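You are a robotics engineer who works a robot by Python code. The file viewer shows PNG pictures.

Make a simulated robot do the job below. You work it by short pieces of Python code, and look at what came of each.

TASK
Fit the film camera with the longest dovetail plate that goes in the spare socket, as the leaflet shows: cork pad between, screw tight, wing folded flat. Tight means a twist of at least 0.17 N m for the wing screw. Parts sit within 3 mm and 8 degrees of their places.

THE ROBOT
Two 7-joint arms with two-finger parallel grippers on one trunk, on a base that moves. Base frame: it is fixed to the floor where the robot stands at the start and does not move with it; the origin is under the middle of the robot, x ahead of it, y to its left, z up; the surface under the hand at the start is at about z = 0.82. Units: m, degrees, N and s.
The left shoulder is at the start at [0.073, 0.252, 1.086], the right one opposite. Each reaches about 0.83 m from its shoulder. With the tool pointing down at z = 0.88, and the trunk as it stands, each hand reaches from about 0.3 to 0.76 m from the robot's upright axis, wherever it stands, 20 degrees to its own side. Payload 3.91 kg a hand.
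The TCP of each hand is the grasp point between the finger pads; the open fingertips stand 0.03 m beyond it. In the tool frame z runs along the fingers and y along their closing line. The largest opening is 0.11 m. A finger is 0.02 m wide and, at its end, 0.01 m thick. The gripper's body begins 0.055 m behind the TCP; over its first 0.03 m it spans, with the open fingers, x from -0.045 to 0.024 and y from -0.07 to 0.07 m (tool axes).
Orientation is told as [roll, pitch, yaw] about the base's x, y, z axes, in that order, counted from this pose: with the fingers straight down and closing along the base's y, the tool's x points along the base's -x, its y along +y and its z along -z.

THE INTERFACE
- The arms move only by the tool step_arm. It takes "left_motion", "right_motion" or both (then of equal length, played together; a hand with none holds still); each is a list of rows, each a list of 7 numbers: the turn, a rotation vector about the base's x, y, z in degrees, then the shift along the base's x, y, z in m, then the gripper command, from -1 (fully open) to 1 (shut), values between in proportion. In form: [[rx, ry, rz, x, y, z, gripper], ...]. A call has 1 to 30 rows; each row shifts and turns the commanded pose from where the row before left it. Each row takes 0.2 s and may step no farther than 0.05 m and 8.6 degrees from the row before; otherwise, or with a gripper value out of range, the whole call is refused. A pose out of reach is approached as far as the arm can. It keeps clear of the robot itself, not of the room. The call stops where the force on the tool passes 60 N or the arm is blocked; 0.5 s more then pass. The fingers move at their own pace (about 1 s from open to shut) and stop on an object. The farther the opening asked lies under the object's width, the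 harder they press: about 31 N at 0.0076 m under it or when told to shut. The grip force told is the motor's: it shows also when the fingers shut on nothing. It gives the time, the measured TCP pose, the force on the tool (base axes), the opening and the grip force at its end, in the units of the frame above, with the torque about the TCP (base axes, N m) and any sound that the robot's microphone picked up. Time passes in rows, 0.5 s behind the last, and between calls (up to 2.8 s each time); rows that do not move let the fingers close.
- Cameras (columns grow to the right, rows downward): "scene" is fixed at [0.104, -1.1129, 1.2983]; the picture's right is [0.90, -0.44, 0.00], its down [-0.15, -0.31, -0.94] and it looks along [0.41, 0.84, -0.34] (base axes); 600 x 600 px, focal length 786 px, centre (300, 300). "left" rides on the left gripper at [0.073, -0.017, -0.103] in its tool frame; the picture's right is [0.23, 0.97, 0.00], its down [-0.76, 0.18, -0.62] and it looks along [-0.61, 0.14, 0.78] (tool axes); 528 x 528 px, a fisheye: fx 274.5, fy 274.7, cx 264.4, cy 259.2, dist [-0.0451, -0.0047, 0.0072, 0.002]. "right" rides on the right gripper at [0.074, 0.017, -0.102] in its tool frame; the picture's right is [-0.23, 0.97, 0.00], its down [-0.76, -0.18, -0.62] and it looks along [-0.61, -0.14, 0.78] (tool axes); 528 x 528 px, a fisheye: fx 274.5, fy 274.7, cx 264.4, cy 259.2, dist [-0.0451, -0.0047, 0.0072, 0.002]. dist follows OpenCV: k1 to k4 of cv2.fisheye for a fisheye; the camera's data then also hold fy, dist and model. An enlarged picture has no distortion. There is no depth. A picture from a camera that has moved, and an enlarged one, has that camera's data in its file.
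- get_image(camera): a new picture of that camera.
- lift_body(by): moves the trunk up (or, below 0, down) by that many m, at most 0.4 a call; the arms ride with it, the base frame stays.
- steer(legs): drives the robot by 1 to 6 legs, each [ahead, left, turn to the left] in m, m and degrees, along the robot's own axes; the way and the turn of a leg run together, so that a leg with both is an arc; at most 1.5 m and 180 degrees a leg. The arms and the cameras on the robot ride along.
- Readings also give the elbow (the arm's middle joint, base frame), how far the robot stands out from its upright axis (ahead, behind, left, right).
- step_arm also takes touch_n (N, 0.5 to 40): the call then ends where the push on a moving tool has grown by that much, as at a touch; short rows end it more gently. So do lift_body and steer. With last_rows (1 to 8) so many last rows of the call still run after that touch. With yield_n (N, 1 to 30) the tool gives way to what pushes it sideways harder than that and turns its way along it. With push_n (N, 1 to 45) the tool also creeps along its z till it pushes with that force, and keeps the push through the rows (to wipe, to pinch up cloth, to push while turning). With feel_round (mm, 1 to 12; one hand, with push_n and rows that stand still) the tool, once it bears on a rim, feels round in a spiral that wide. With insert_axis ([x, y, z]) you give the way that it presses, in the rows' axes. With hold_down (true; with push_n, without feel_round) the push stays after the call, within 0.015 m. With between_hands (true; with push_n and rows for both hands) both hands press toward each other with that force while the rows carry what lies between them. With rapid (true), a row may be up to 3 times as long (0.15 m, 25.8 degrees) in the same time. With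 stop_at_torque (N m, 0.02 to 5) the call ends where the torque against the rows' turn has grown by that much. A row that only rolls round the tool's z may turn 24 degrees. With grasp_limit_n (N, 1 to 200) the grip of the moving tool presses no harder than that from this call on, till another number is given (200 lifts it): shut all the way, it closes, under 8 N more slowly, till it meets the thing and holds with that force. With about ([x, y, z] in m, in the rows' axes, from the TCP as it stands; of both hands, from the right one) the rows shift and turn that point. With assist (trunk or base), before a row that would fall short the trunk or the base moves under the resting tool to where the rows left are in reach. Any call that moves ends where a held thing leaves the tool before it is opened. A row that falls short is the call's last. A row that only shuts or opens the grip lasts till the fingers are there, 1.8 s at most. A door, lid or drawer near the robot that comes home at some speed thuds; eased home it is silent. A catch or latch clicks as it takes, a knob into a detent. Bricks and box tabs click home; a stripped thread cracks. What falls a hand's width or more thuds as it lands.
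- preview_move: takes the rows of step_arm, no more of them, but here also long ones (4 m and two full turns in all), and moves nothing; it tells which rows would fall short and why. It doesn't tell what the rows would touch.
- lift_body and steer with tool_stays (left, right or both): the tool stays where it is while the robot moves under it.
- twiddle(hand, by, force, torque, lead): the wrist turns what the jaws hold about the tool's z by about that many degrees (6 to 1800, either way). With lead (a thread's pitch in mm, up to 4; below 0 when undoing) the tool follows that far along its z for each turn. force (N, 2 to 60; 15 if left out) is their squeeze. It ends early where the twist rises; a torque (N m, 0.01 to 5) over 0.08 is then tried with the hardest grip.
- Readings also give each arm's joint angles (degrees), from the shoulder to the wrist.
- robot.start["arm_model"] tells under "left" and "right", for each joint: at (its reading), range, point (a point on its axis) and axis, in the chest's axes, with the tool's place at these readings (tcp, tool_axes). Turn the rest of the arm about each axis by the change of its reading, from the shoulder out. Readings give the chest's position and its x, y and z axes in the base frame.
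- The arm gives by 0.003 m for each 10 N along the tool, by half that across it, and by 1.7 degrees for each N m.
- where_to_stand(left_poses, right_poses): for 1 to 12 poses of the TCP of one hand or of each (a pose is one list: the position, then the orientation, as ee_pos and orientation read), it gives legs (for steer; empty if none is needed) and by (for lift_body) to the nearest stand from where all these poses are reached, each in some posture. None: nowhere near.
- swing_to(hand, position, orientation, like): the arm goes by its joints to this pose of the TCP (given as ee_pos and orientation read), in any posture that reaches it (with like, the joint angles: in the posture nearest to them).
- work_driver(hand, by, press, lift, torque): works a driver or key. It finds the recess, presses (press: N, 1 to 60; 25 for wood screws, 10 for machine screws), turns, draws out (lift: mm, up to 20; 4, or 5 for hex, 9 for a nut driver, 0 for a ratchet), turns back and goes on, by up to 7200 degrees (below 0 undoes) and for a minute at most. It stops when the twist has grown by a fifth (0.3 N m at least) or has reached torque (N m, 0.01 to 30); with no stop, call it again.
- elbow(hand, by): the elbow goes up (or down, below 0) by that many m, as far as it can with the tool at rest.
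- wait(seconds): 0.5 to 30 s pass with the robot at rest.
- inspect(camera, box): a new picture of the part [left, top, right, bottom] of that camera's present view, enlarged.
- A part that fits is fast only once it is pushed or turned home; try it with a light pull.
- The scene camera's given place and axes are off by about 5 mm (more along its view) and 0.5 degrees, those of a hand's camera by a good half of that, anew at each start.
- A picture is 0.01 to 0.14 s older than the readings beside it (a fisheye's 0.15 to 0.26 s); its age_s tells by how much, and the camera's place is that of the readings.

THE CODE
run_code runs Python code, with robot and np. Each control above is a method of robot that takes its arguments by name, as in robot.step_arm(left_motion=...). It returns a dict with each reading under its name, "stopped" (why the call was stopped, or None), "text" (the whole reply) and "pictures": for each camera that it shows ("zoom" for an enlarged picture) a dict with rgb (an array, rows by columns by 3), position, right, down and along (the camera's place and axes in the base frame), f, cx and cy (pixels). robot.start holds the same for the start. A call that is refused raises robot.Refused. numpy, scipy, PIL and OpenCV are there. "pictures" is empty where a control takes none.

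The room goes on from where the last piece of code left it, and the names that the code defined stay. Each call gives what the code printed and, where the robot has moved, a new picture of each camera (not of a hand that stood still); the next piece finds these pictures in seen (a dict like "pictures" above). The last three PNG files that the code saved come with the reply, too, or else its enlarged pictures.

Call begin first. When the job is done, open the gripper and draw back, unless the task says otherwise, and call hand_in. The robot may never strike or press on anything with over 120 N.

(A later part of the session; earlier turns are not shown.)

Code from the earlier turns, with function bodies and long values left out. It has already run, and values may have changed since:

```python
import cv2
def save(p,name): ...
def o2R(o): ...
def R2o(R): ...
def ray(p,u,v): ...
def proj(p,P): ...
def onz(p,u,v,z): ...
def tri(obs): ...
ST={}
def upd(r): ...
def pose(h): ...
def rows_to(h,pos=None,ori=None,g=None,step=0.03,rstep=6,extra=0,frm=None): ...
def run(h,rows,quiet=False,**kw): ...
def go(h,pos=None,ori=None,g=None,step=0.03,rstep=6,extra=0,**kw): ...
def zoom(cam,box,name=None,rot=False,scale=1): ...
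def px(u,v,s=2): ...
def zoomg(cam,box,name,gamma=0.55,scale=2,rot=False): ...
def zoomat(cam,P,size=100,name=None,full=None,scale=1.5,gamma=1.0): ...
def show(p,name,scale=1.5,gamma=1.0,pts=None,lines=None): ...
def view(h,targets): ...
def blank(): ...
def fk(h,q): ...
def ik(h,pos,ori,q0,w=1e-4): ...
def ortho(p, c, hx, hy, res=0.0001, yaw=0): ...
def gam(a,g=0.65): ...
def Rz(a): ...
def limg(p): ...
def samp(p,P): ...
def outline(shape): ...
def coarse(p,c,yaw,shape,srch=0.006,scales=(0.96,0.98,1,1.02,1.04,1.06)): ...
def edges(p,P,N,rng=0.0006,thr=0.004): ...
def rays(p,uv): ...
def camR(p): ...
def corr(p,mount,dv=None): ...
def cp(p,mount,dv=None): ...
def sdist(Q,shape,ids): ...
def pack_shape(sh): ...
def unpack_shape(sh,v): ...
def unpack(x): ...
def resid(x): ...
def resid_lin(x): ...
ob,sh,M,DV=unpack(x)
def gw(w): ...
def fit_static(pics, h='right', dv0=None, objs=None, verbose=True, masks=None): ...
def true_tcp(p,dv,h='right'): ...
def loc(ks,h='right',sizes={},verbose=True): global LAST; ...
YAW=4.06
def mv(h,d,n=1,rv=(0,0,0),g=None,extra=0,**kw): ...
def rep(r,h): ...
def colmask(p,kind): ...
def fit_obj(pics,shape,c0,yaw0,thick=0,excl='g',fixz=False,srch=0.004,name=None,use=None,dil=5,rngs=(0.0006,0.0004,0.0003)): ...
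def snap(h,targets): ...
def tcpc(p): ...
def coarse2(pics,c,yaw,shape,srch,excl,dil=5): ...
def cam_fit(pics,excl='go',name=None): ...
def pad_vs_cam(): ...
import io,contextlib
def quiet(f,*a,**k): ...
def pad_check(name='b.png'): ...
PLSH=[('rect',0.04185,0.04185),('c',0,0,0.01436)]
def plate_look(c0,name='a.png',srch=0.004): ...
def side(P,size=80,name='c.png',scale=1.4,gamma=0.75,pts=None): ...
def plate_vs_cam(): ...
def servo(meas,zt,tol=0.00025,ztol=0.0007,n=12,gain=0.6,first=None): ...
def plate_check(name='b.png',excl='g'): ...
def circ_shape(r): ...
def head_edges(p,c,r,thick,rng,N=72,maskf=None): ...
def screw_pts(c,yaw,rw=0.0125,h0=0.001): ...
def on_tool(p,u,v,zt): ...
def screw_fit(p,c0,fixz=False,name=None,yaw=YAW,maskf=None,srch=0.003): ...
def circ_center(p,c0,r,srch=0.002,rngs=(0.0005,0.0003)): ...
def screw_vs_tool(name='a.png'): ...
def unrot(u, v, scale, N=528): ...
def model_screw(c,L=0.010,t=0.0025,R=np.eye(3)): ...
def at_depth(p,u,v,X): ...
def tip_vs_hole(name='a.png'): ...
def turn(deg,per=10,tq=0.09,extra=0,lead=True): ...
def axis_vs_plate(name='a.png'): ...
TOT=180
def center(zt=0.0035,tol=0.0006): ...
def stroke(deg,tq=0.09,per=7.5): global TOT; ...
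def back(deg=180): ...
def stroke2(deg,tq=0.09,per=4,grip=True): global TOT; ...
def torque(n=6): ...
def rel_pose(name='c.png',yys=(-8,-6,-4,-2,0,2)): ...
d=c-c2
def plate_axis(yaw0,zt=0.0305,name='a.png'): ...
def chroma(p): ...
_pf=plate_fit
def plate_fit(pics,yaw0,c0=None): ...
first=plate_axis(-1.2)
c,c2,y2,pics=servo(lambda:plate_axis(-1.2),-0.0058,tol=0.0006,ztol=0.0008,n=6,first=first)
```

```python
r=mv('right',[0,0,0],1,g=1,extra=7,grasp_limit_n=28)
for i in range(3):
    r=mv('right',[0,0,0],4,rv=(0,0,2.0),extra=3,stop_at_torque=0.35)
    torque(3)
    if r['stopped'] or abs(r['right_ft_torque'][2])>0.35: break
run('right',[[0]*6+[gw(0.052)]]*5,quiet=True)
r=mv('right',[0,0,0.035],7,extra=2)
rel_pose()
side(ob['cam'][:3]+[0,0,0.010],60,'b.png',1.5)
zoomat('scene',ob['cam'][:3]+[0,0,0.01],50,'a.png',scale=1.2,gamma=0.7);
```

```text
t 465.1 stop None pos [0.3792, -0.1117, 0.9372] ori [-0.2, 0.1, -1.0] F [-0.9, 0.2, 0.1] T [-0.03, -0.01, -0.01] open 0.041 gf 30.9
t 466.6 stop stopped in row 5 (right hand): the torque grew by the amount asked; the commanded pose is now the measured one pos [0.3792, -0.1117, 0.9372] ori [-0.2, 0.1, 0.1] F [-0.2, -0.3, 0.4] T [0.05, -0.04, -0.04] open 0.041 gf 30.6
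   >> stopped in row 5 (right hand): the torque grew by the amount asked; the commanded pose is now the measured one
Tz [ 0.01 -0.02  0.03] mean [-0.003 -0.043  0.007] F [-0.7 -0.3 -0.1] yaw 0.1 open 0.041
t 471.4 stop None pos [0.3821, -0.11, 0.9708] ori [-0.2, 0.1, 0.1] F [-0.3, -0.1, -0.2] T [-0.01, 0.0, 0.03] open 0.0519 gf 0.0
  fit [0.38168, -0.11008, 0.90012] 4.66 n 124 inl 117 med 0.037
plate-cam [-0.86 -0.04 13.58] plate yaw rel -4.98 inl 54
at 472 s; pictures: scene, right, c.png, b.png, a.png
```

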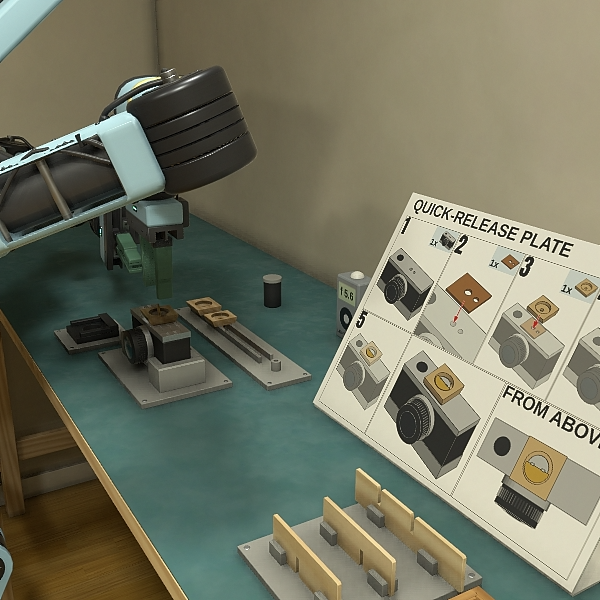

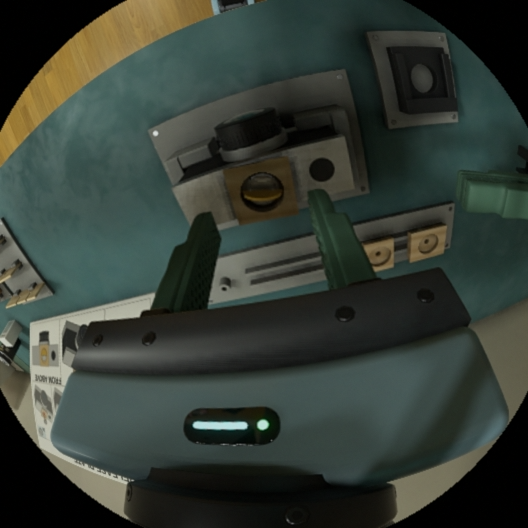

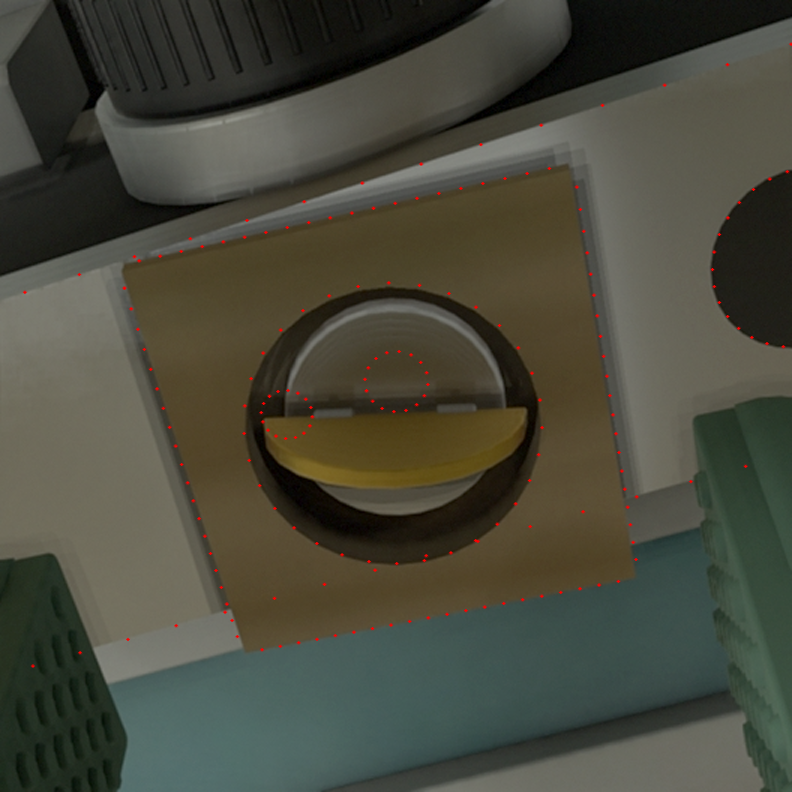

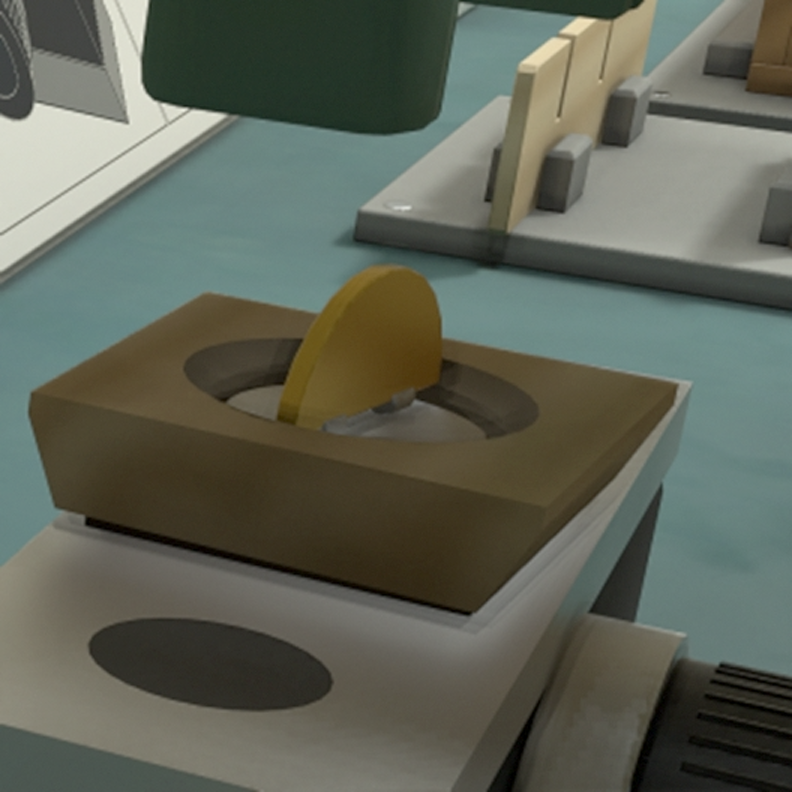

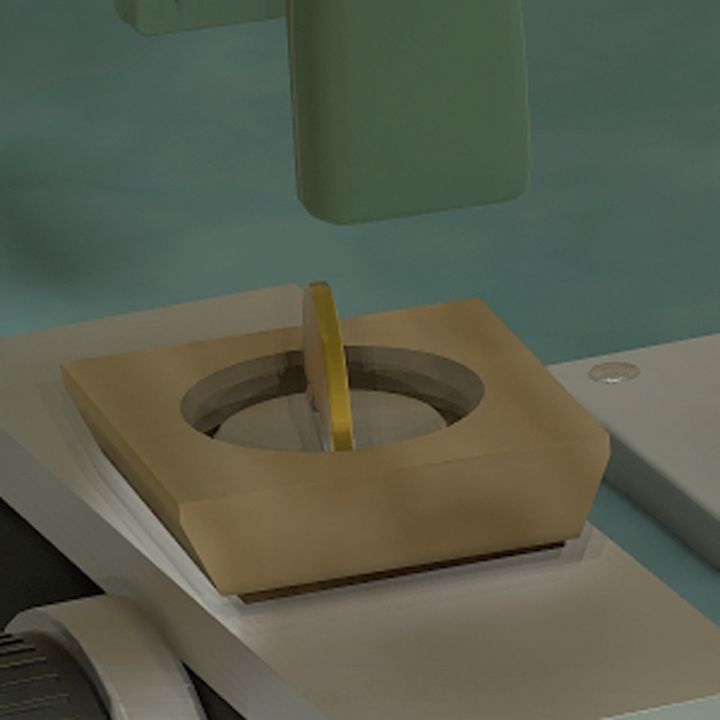

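```python
p=snap('right',[(ob['cam'][:3]+[0,0,0.0117],110)])[0]
a_,b_=onz(p,*px(265,418,1.5),0.910),onz(p,*px(527,408,1.5),0.910); wy=np.degrees(np.arctan2(*(b_-a_)[[1,0]])); print('wing dir',wy)
PY=-0.3
r=go('right',[0.381,-0.111,0.965],[0,0,79.5],g=gw(0.033),rstep=8,extra=2)
c,c2,y2,pics=plate_axis(PY); d=c-c2
r=mv('right',[d[0],d[1],d[2]+0.007],5,extra=2)
c,c2,y2,pics=servo(lambda:plate_axis(PY),0.0026,tol=0.0005,ztol=0.0006,n=8)
print(y2,R2o(tcpc(pics[0])[1]),ST['right_ee_pos'])
side(ob['cam'][:3]+[0,0,0.010],60,'b.png',1.5);
```

```text
wing dir 79.5529420147643
t 474.4 stop None pos [0.3782, -0.111, 0.9668] ori [-0.1, 0.1, 79.5] F [-0.4, 0.5, 0.1] T [0.03, 0.0, -0.02] open 0.0331 gf 0.0
  fit [0.38168, -0.11016, 0.91179] -0.37 n 98 inl 83 med 0.051
plate-tips [  1.77  -0.63 -23.6 ] plate yaw -0.37 [-0.15  0.26 79.28] [0.3782, -0.111, 0.9668]
t 476.4 stop None pos [0.383, -0.1115, 0.9495] ori [-0.1, 0.3, 79.3] F [0.4, 0.9, -0.1] T [0.04, 0.02, 0.01] open 0.0331 gf 0.0
[ 0.08 -0.16 -2.88] -0.39 [1.0, -0.9, -0.3]
-0.3903685407898992 [-0.1784  0.221  79.1987] [0.3807, -0.1122, 0.946]
at 479 s; pictures: scene, right, a.png, b.png
```

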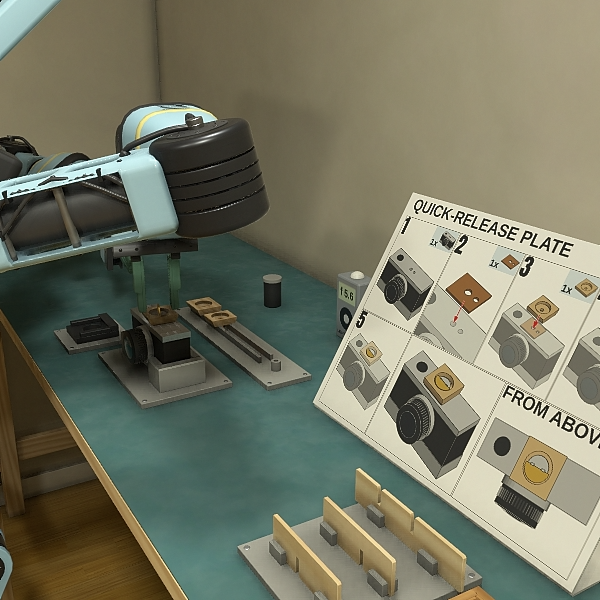

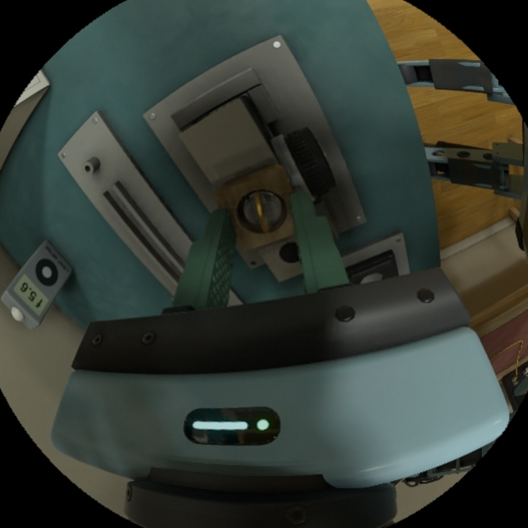

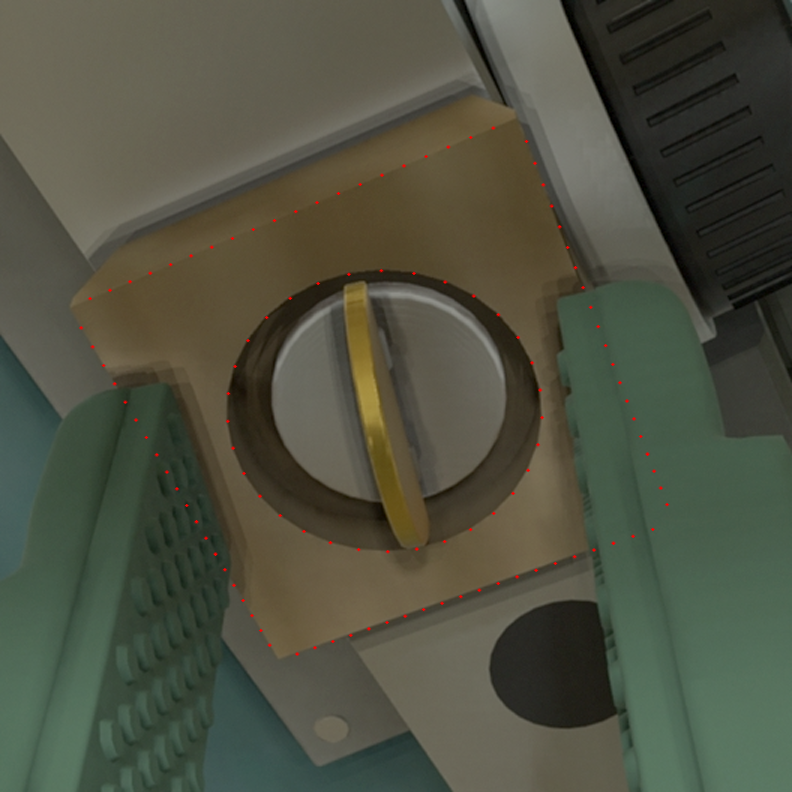

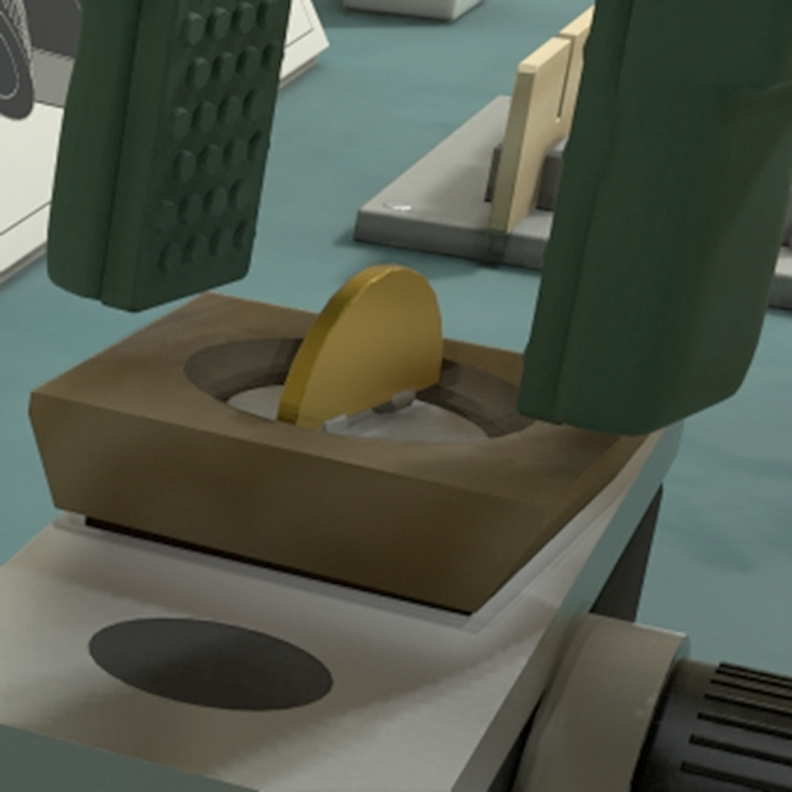

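```python
T0=torque(6)
run('right',[[0]*6+[gw(0.008)]]*4,quiet=True); r=run('right',[[0]*6+[1]]*5,grasp_limit_n=200)
for i in range(14):
    r=mv('right',[0,0,0],3,rv=(0,0,-1.5),quiet=True,stop_at_torque=0.3)
    print(r['stopped'],r['right_ft_torque'][2],[l for l in r['text'].split('\n') if 'sound' in l or 'heard' in l],end=' ')
    t=torque(4)
    if r['stopped'] or t>0.225: break
side(ob['cam'][:3]+[0,0,0.010],60,'b.png',1.5);
```

```text
Tz [-0.01 -0.03  0.01  0.02  0.02  0.  ] mean [ 0.017 -0.008  0.002] F [ 0.  -0.   0.2] yaw 79.3 open 0.0331
t 484.1 stop None pos [0.3807, -0.1122, 0.946] ori [0.0, 0.3, 79.3] F [0.1, 0.1, 1.2] T [0.02, 0.0, 0.02] open 0.0009 gf 30.9
None 0.03 [] Tz [0.05 0.06 0.06 0.07] mean [0.045 0.038 0.06 ] F [ 0.3  2.1 -0. ] yaw 77.9 open 0.0009
None 0.12 [] Tz [0.03 0.07 0.07 0.08] mean [0.038 0.123 0.062] F [-2.   1.5 -0.1] yaw 76.5 open 0.0009
None 0.11 [] Tz [0.08 0.02 0.08 0.08] mean [0.062 0.108 0.065] F [-2.6  1.1 -0.2] yaw 75.1 open 0.0009
None 0.16 [] Tz [0.06 0.07 0.07 0.07] mean [0.05  0.098 0.068] F [-2.2  1.6 -0.1] yaw 73.6 open 0.0009
None 0.12 [] Tz [0.06 0.1  0.06 0.06] mean [0.038 0.13  0.07 ] F [-1.9  2.   0.1] yaw 72.2 open 0.0009
None 0.18 [] Tz [0.11 0.1  0.08 0.04] mean [-0.008  0.102  0.082] F [-2.2  1.6  0. ] yaw 70.5 open 0.001
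None 0.13 [] Tz [0.07 0.08 0.11 0.08] mean [0.073 0.118 0.085] F [-2.6  1.4  0. ] yaw 69.3 open 0.001
None 0.14 [] Tz [0.09 0.05 0.08 0.06] mean [-0.012  0.105  0.07 ] F [-2.6 -1.7 -0.2] yaw 67.4 open 0.0009
None 0.12 [] Tz [0.07 0.06 0.08 0.04] mean [0.048 0.04  0.062] F [-0.  -0.1  0.1] yaw 66.0 open 0.0009
None 0.17 [] Tz [0.09 0.09 0.09 0.08] mean [-0.048  0.15   0.088] F [-2.2 -1.2  0.2] yaw 64.6 open 0.001
None 0.12 [] Tz [0.09 0.07 0.11 0.06] mean [0.073 0.06  0.082] F [-1.5 -0.4 -0.6] yaw 63.2 open 0.0009
None 0.18 [] Tz [0.1  0.11 0.1  0.07] mean [0.05  0.132 0.095] F [-2.4  0.7 -0.4] yaw 61.5 open 0.0009
None 0.17 [] Tz [0.09 0.08 0.08 0.07] mean [0.038 0.118 0.08 ] F [-2.8  1.5 -0. ] yaw 60.1 open 0.001
None 0.21 [] Tz [0.08 0.08 0.09 0.08] mean [0.067 0.082 0.082] F [-1.9  1.5  0.1] yaw 58.7 open 0.0009
at 525 s; pictures: scene, right, b.png
```

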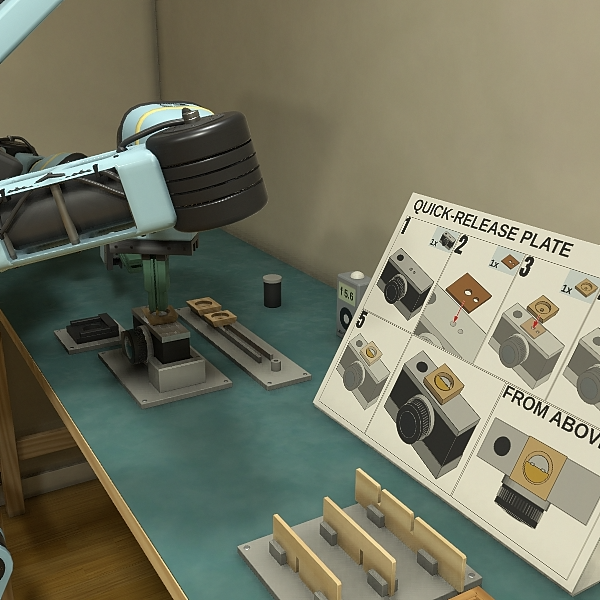

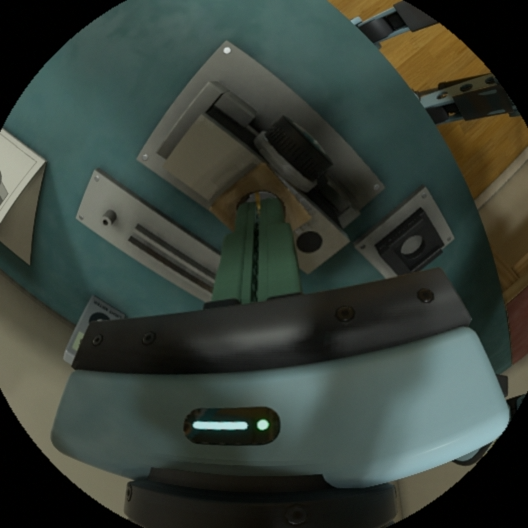

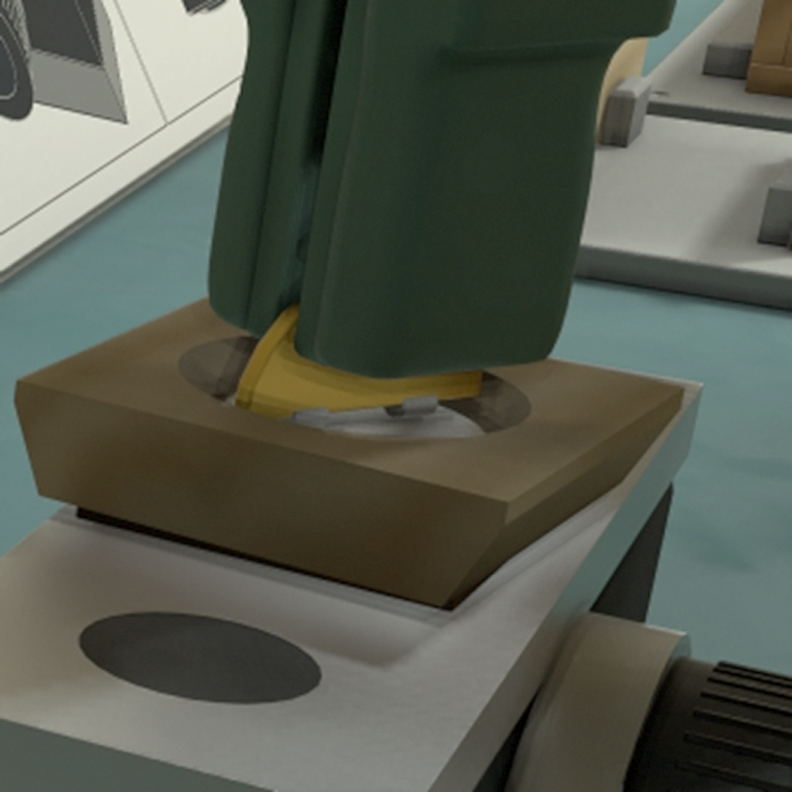

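```python
TOT+=79.3-58.7
run('right',[[0]*6+[gw(0.033)]]*5,quiet=True)
r=mv('right',[0,0,0.025],6,rv=(0,0,35),extra=2)
def rel_pose(name='c.png',yys=(-10,-8,-6,-4,-2,0,2,4)):
    upd(robot.wait(seconds=0.5)); cc=ob['cam'][:3]
    pics=snap('right',[(cc+[0,0,0.0117],110),(cc+Rz(YAW)@[0,-0.042,0],120),(cc+Rz(YAW)@[0,0.045,0],100)])
    c,y=cam_fit(pics[1:]+pics[:1]); q=[chroma(pics[0])]
    best=None
    for yy in yys:
        c2=coarse2(q,c+[0,0,0.0117],y+yy,PLSH,0.002,'g')
        f=io.StringIO()
        with contextlib.redirect_stdout(f): c2,y2=fit_obj(q,PLSH,c2,y+yy,dil=2,srch=0,fixz=True)
        n=int(f.getvalue().split('inl')[1].split()[0])
        if best is None or n>best[0]: best=(n,c2,y2)
    n,c2,y2=best
    show(pics[0],name,1.5,0.7,pts=np.r_[outline(sh['cam'])[0]@Rz(y).T+c,outline(PLSH)[0]@Rz(y2).T+c2])
    print('plate-cam',((c2-c)*1000).round(2),'plate yaw',round(y2,2),'rel',round(y2-y,2),'inl',n)
    return c,y,c2,y2,pics
rel_pose()
side(ob['cam'][:3]+[0,0,0.010],60,'b.png',1.5)
zoomat('scene',ob['cam'][:3]+[0,0,0.01],50,'a.png',scale=1.2,gamma=0.7);
```

```text
t 527.7 stop None pos [0.3809, -0.1127, 0.9712] ori [0.1, 0.2, 93.7] F [-0.5, -0.1, -0.2] T [0.0, 0.0, 0.04] open 0.0326 gf 0.1
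  fit [0.38068, -0.11115, 0.89996] 3.45 n 93 inl 90 med 0.041
plate-cam [ 0.89 -0.25 11.7 ] plate yaw -4.78 rel -8.23 inl 84
at 528 s; pictures: scene, right, c.png, b.png, a.png
```

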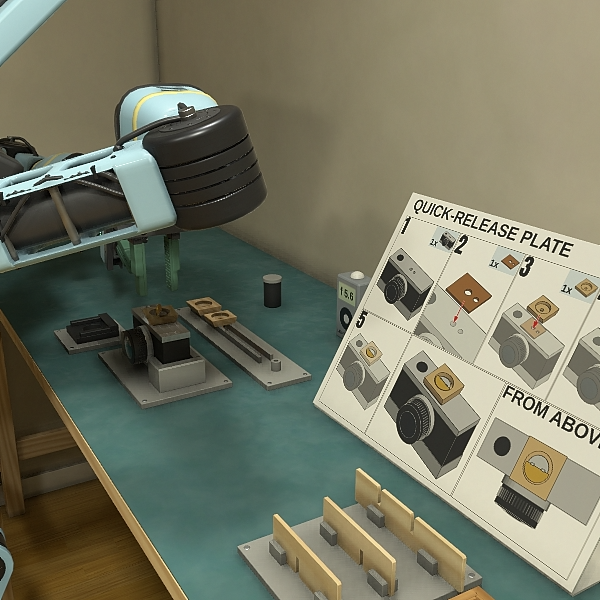

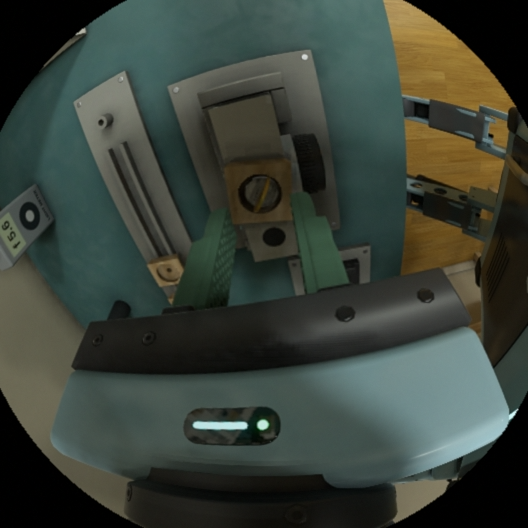

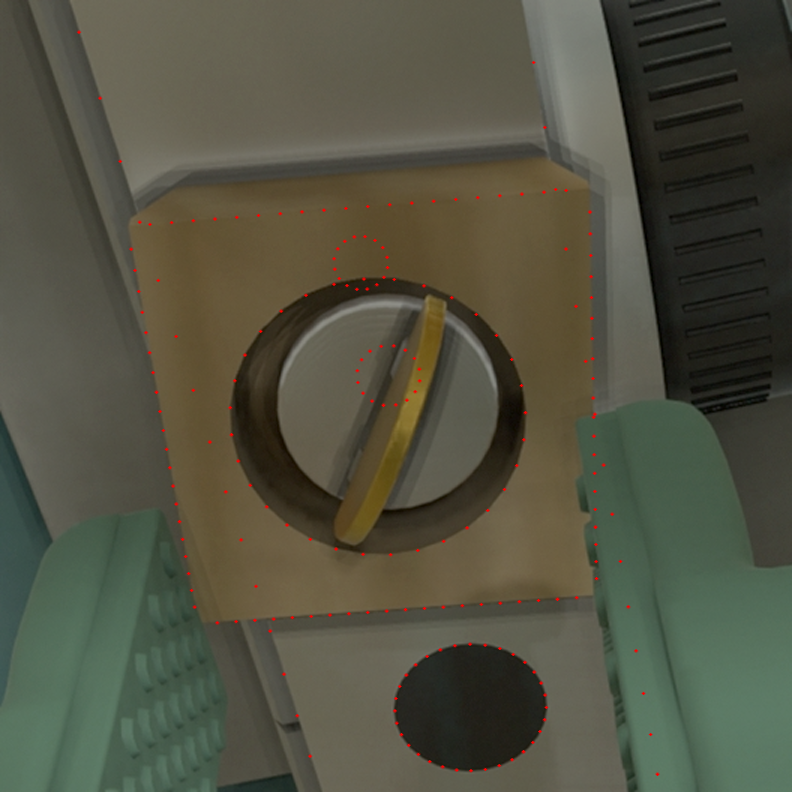

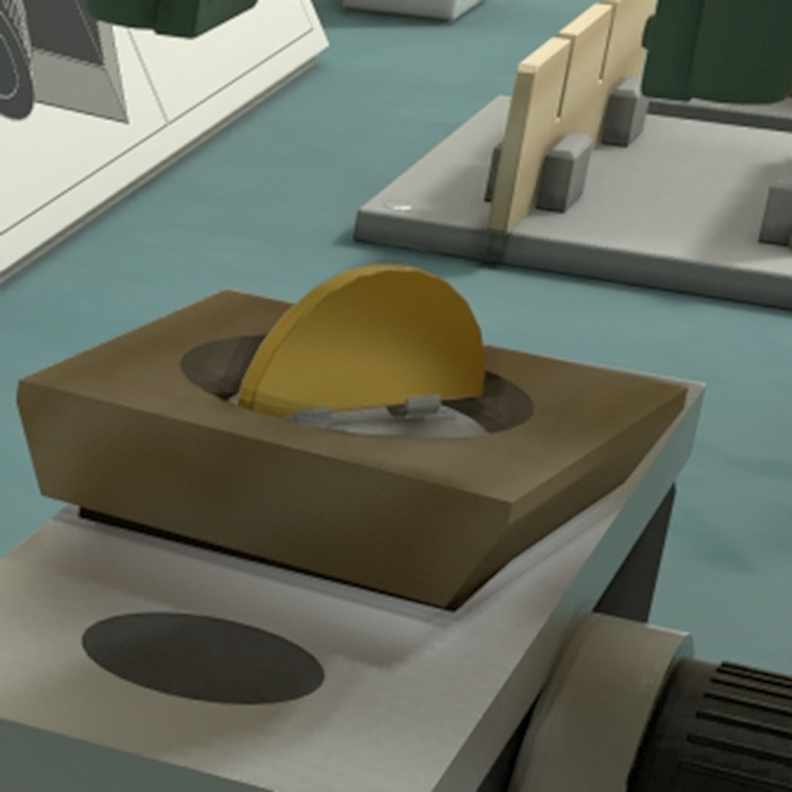

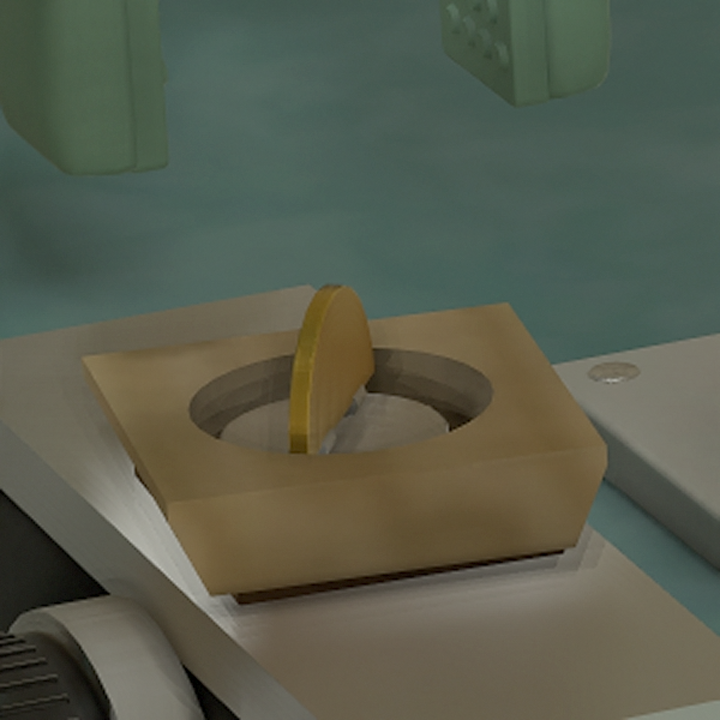

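```python
PY=-4.8
def on_wing(yaw,zt=0.0028,py=None):
    py=PY if py is None else py
    P,R=pose('right')
    r=go('right',[P[0],P[1],max(P[2],0.96)],[0,0,yaw],g=gw(0.033),rstep=8,extra=2,quiet=True)
    c,c2,y2,pics=quiet(plate_axis,py); d=c-c2
    r=mv('right',[d[0],d[1],d[2]+0.007],5,extra=2,quiet=True)
    out=servo(lambda:plate_axis(py),zt,tol=0.0006,ztol=0.0007,n=8)
    print('at',ST['right_ee_pos'],ST['right_orientation']); return out
def grip_wing():
    run('right',[[0]*6+[gw(0.008)]]*4,quiet=True); return run('right',[[0]*6+[1]]*5)
on_wing(58.7)
r=mv('right',[-0.0006,0,0],1,extra=2,quiet=True)   # the screw stands 0.9 mm to -x of the plate's middle
grip_wing()
for i in range(4):
    y0=ST['right_orientation'][2]
    r=turn(-25,per=2.5,tq=0.45); TOT-=ST['right_orientation'][2]-y0; print('total',round(TOT,1))
    if r['stopped']: break
WY=ST['right_orientation'][2]
run('right',[[0]*6+[gw(0.033)]]*5,quiet=True)
r=mv('right',[0,0,0.025],8,rv=(0,0,94-WY),extra=2)
rel_pose()
side(ob['cam'][:3]+[0,0,0.010],60,'b.png',1.5)
zoomat('scene',ob['cam'][:3]+[0,0,0.01],50,'a.png',scale=1.2,gamma=0.7);
```

```text
[-0.33  1.64 -1.07] -5.49 [-0.2, -0.1, -0.4]
[-1.01  0.56 -1.97] -5.13 [-0.3, 0.0, -0.3]
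[ 0.68 -0.38 -1.75] -5.08 [-0.5, 0.0, -0.2]
[-1.   -0.31 -1.64] -4.98 [0.4, -0.4, 0.1]
[-0.86 -0.24 -2.95] -5.16 [1.4, 0.0, -0.2]
[-0.45 -0.46 -3.36] -4.96 [0.5, -0.2, -1.1]
[-0.23 -0.04 -2.92] -5.08 [0.0, -0.5, 0.2]
at [0.3809, -0.1137, 0.946] [0.0, 0.2, 58.6]
t 547.3 stop None pos [0.38, -0.1132, 0.9467] ori [0.0, 0.2, 58.8] F [0.4, -0.5, 0.1] T [-0.04, 0.04, 0.06] open 0.0008 gf 31.6
t 549.6 stop None pos [0.3798, -0.1136, 0.9467] ori [0.3, 0.1, 83.1] F [1.5, 3.1, 1.1] T [0.03, 0.06, -0.1] open 0.0009 gf 30.3
total 1270.4
t 551.8 stop None pos [0.3795, -0.1136, 0.9469] ori [-0.3, 0.1, 108.2] F [1.7, 1.8, 2.4] T [0.02, -0.02, -0.06] open 0.0009 gf 30.6
total 1245.3
t 554.0 stop None pos [0.3811, -0.112, 0.9463] ori [0.0, -0.1, 133.2] F [0.8, 3.3, 0.0] T [0.11, -0.07, -0.03] open 0.0008 gf 31.2
total 1220.3
t 556.3 stop None pos [0.3813, -0.1119, 0.9464] ori [-0.1, -0.1, 158.4] F [0.5, 1.4, 3.3] T [0.13, -0.04, -0.02] open 0.0008 gf 30.7
total 1195.1
t 560.3 stop None pos [0.3797, -0.1147, 0.969] ori [-0.2, 0.0, 94.1] F [0.1, 0.0, 0.2] T [0.06, -0.05, -0.02] open 0.0329 gf 0.0
  fit [0.37997, -0.11156, 0.90009] 4.37 n 97 inl 87 med 0.047
plate-cam [ 0.75 -0.08 11.7 ] plate yaw 0.25 rel -4.11 inl 81
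at 561 s; pictures: scene, c.png, b.png, a.png
```

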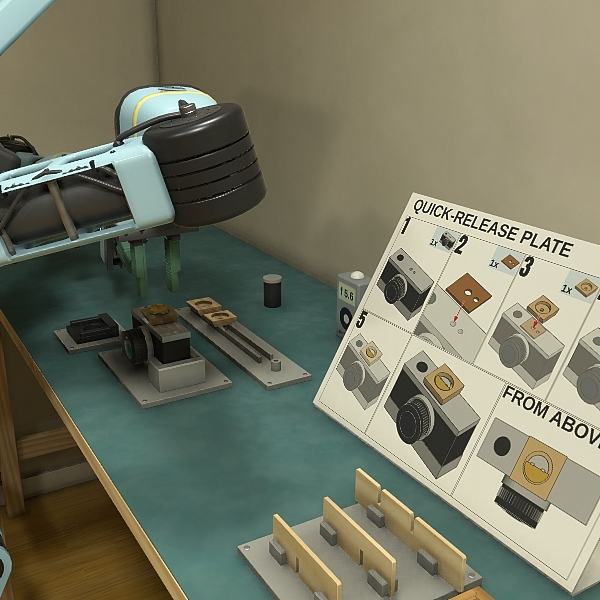

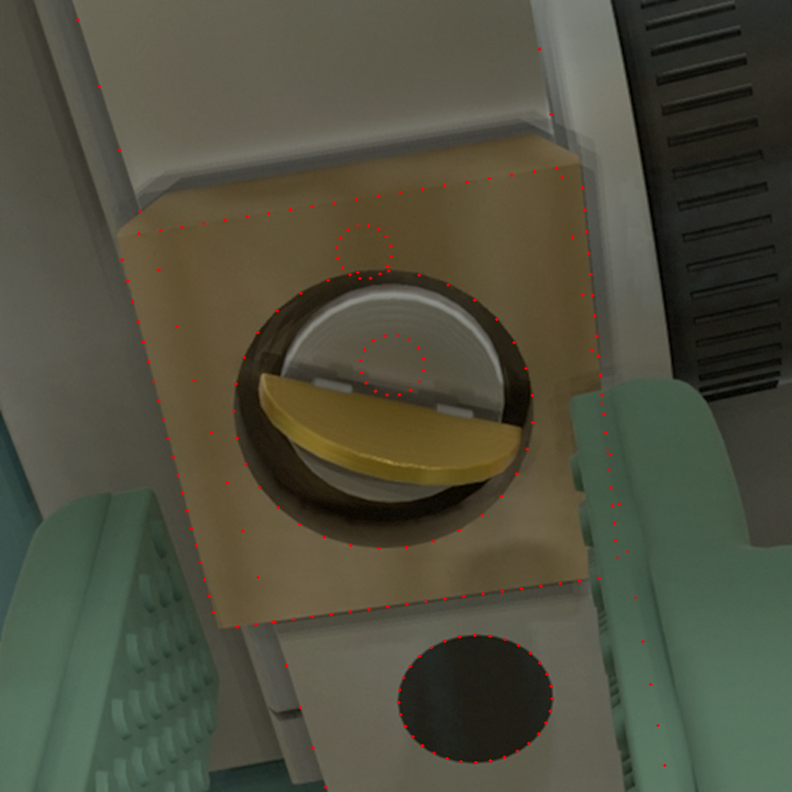

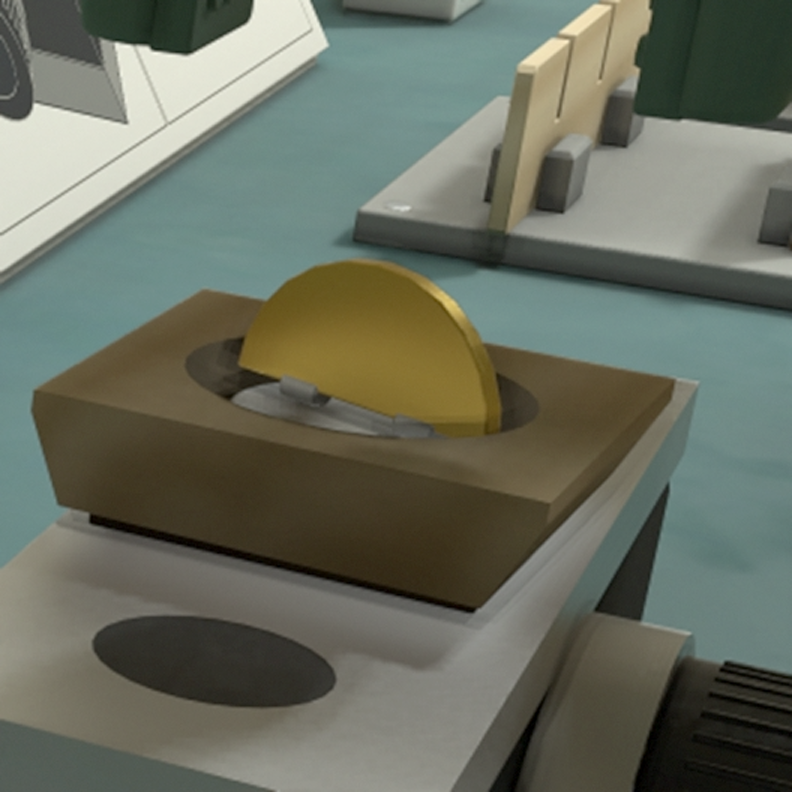

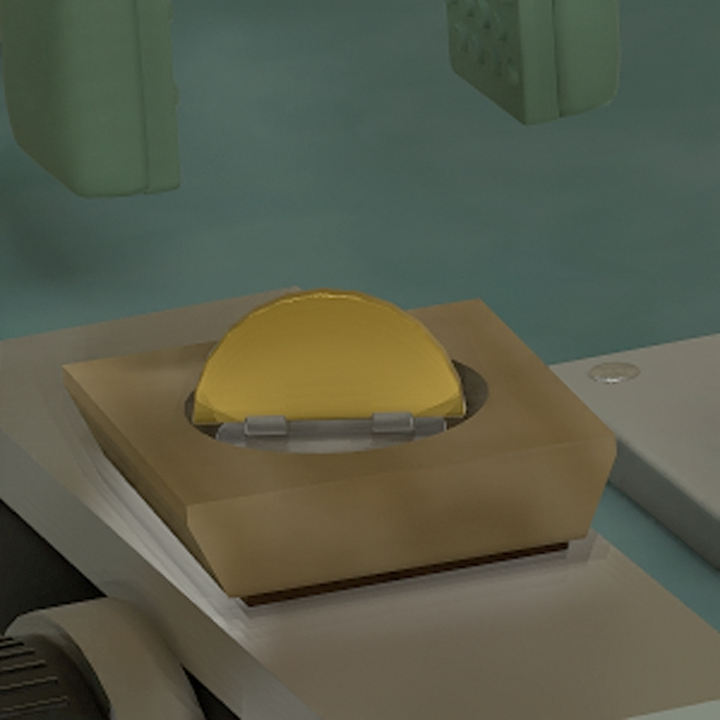

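```python
PY=0.25
r=go('right',[0.381,-0.111,0.968],[0,0,PY],g=gw(0.052),rstep=8,extra=2)
c,c2,y2,pics=plate_axis(PY); d=c-c2
r=mv('right',[d[0],d[1],d[2]+0.001],6,extra=2)
c,c2,y2,pics=servo(lambda:plate_axis(PY),-0.0055,tol=0.0007,ztol=0.0009,n=6)
print(ST['right_ee_pos'])
r=mv('right',[0,0,0],1,g=1,extra=7,grasp_limit_n=25)
for i in range(4):
    r=mv('right',[-0.0002,0,0],4,rv=(0,0,2.0),extra=2,stop_at_torque=0.3)
    if r['stopped']: break
rel_pose(yys=(-2,0,2,4,6))
side(ob['cam'][:3]+[0,0,0.010],60,'b.png',1.5)
zoomat('scene',ob['cam'][:3]+[0,0,0.01],50,'a.png',scale=1.2,gamma=0.7);
```

```text
t 563.7 stop None pos [0.3807, -0.1102, 0.9682] ori [-0.1, 0.1, -0.1] F [-0.6, 1.2, -0.6] T [0.02, -0.02, -0.03] open 0.0516 gf 0.1
  fit [0.38162, -0.11076, 0.91155] 0.5 n 82 inl 66 med 0.05
plate-tips [ -1.26  -2.36 -25.76] plate yaw 0.5 [-0.02  0.07  0.08] [0.3807, -0.1102, 0.9683]
t 565.9 stop None pos [0.3821, -0.1137, 0.9459] ori [-0.1, 0.1, 0.0] F [-0.2, 0.1, 0.5] T [-0.01, -0.04, -0.02] open 0.0516 gf 0.1
[-0.98 -0.97  5.41] 0.32 [-0.8, -0.9, 0.1]
[ 1.21 -0.87  5.37] 0.29 [0.1, 0.0, 0.2]
[-0.17 -0.22  5.41] 0.34 [0.6, 0.3, 0.2]
[0.3799, -0.1117, 0.9374]
t 573.8 stop None pos [0.3797, -0.1119, 0.9375] ori [-0.1, 0.0, 0.0] F [-0.5, 0.3, 0.3] T [-0.23, 0.07, -0.02] open 0.0408 gf 24.1
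t 575.1 stop stopped in row 4 (right hand): the torque grew by the amount asked; the commanded pose is now the measured one pos [0.3797, -0.1118, 0.9375] ori [0.0, 0.1, 0.8] F [0.1, -0.4, -1.1] T [0.0, 0.03, -0.02] open 0.0408 gf 24.5
   >> stopped in row 4 (right hand): the torque grew by the amount asked; the commanded pose is now the measured one
  fit [0.37961, -0.11165, 0.89985] 4.53 n 93 inl 88 med 0.027
plate-cam [ 0.66 -0.23 11.7 ] plate yaw 0.54 rel -3.99 inl 37
at 576 s; pictures: scene, right, c.png, b.png, a.png
```

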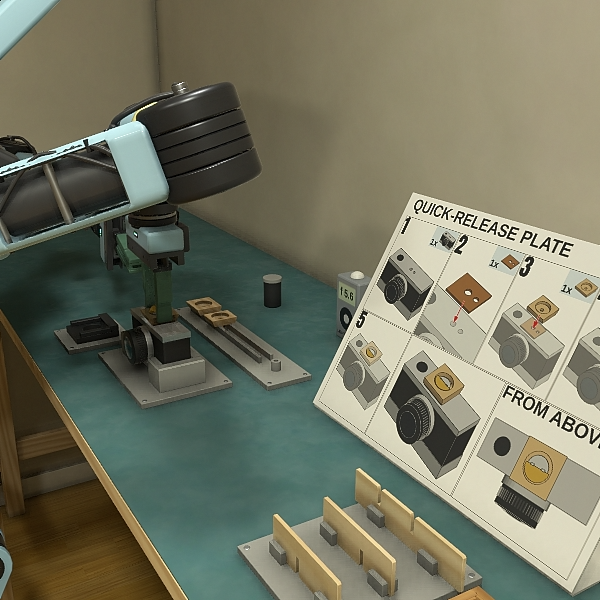

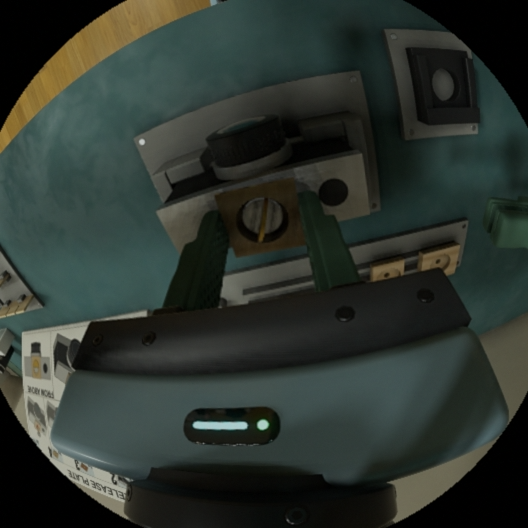

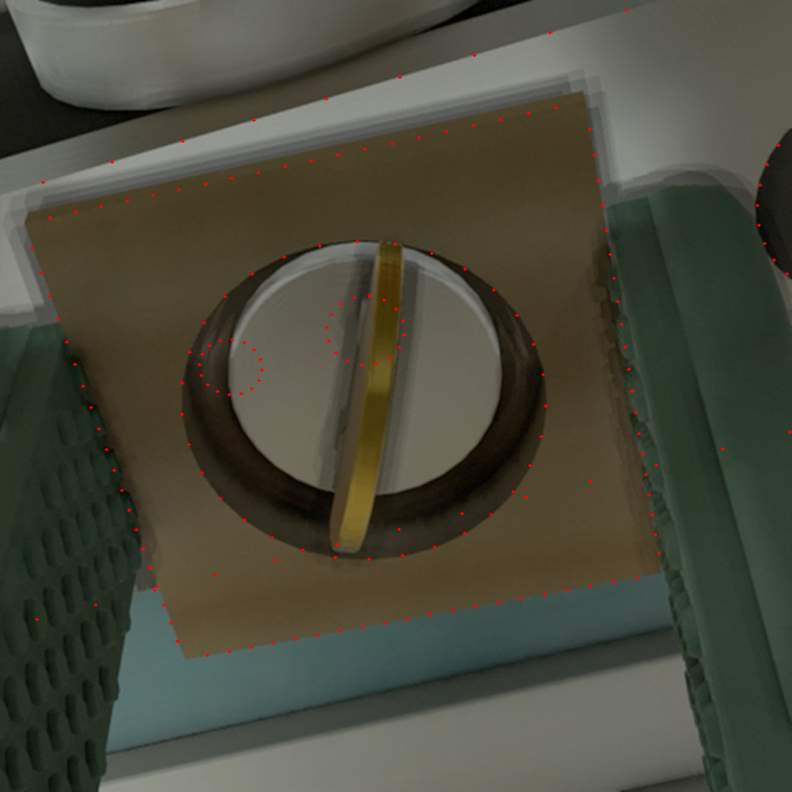

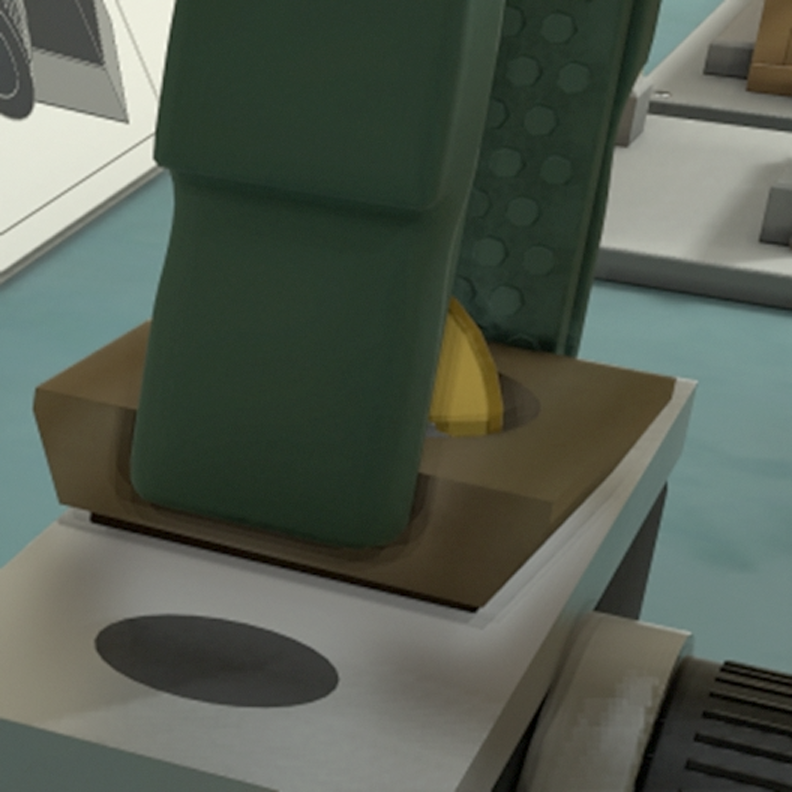

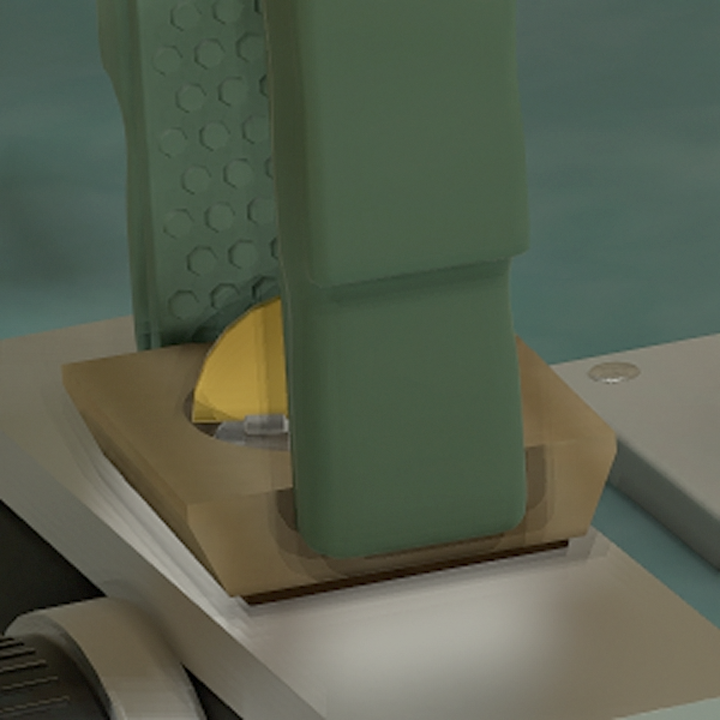

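```python
run('right',[[0]*6+[gw(0.052)]]*5,quiet=True)
r=mv('right',[0,0,0.03],6,extra=1,quiet=True)
PY=0.5
on_wing(WY-180+0.1)
r=mv('right',[-0.0005,0,0],1,extra=2,quiet=True)
grip_wing()
for i in range(4):
    y0=ST['right_orientation'][2]
    r=turn(-32.5,per=2.5,tq=0.3); TOT-=ST['right_orientation'][2]-y0; print('total',round(TOT,1))
    if r['stopped']: break
WY=ST['right_orientation'][2]
run('right',[[0]*6+[gw(0.033)]]*5,quiet=True)
r=mv('right',[0,0,0.025],8,rv=(0,0,94-WY),extra=2)
c,y,c2,y2,pics=rel_pose()
side(ob['cam'][:3]+[0,0,0.010],60,'b.png',1.5)
zoomat('scene',ob['cam'][:3]+[0,0,0.01],50,'a.png',scale=1.2,gamma=0.7);
```

```text
[ 1.09 -0.17 -4.18] 0.83 [-0.4, -0.1, 0.4]
[-0.6   3.1   0.74] 0.73 [0.3, 0.7, 0.3]
[  1.9   -3.84 -11.01] 0.77 [-0.5, 0.5, 0.3]
[-0.32  1.59  1.15] 0.82 [0.1, -0.2, -0.1]
[ 0.46 -0.35 -3.14] 0.83 [-0.4, -0.5, -0.1]
at [0.38, -0.1107, 0.9474] [-0.2, -0.4, -21.5]
t 594.7 stop None pos [0.3798, -0.1126, 0.9461] ori [0.0, -0.5, -21.5] F [0.6, 2.7, 0.4] T [0.06, -0.04, 0.04] open 0.0007 gf 30.8
t 597.6 stop None pos [0.3801, -0.1132, 0.9462] ori [-0.1, -0.4, 10.7] F [-2.4, -0.9, 3.6] T [0.01, 0.06, 0.0] open 0.0007 gf 31.1
total 1162.9
t 600.4 stop None pos [0.38, -0.113, 0.9463] ori [-0.2, -0.6, 43.4] F [2.2, -1.7, 3.6] T [-0.03, -0.03, -0.06] open 0.0007 gf 31.5
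total 1130.2
t 603.2 stop None pos [0.3792, -0.1133, 0.946] ori [-0.3, -0.5, 75.7] F [-0.5, -2.9, 2.2] T [-0.06, 0.03, 0.0] open 0.0007 gf 30.9
total 1097.9
t 606.2 stop None pos [0.381, -0.1121, 0.9454] ori [-0.4, -0.4, 108.8] F [0.2, -0.1, 2.0] T [-0.02, 0.02, -0.02] open 0.0007 gf 31.1
total 1064.8
t 609.8 stop None pos [0.3814, -0.1117, 0.9701] ori [0.1, -0.5, 93.6] F [0.5, -0.6, 0.3] T [-0.02, -0.03, 0.01] open 0.033 gf 0.0
  fit [0.38038, -0.10987, 0.90002] 4.04 n 92 inl 87 med 0.049
plate-cam [ 0.77  0.03 11.7 ] plate yaw 1.19 rel -2.85 inl 70
at 610 s; pictures: scene, right, c.png, b.png, a.png
```

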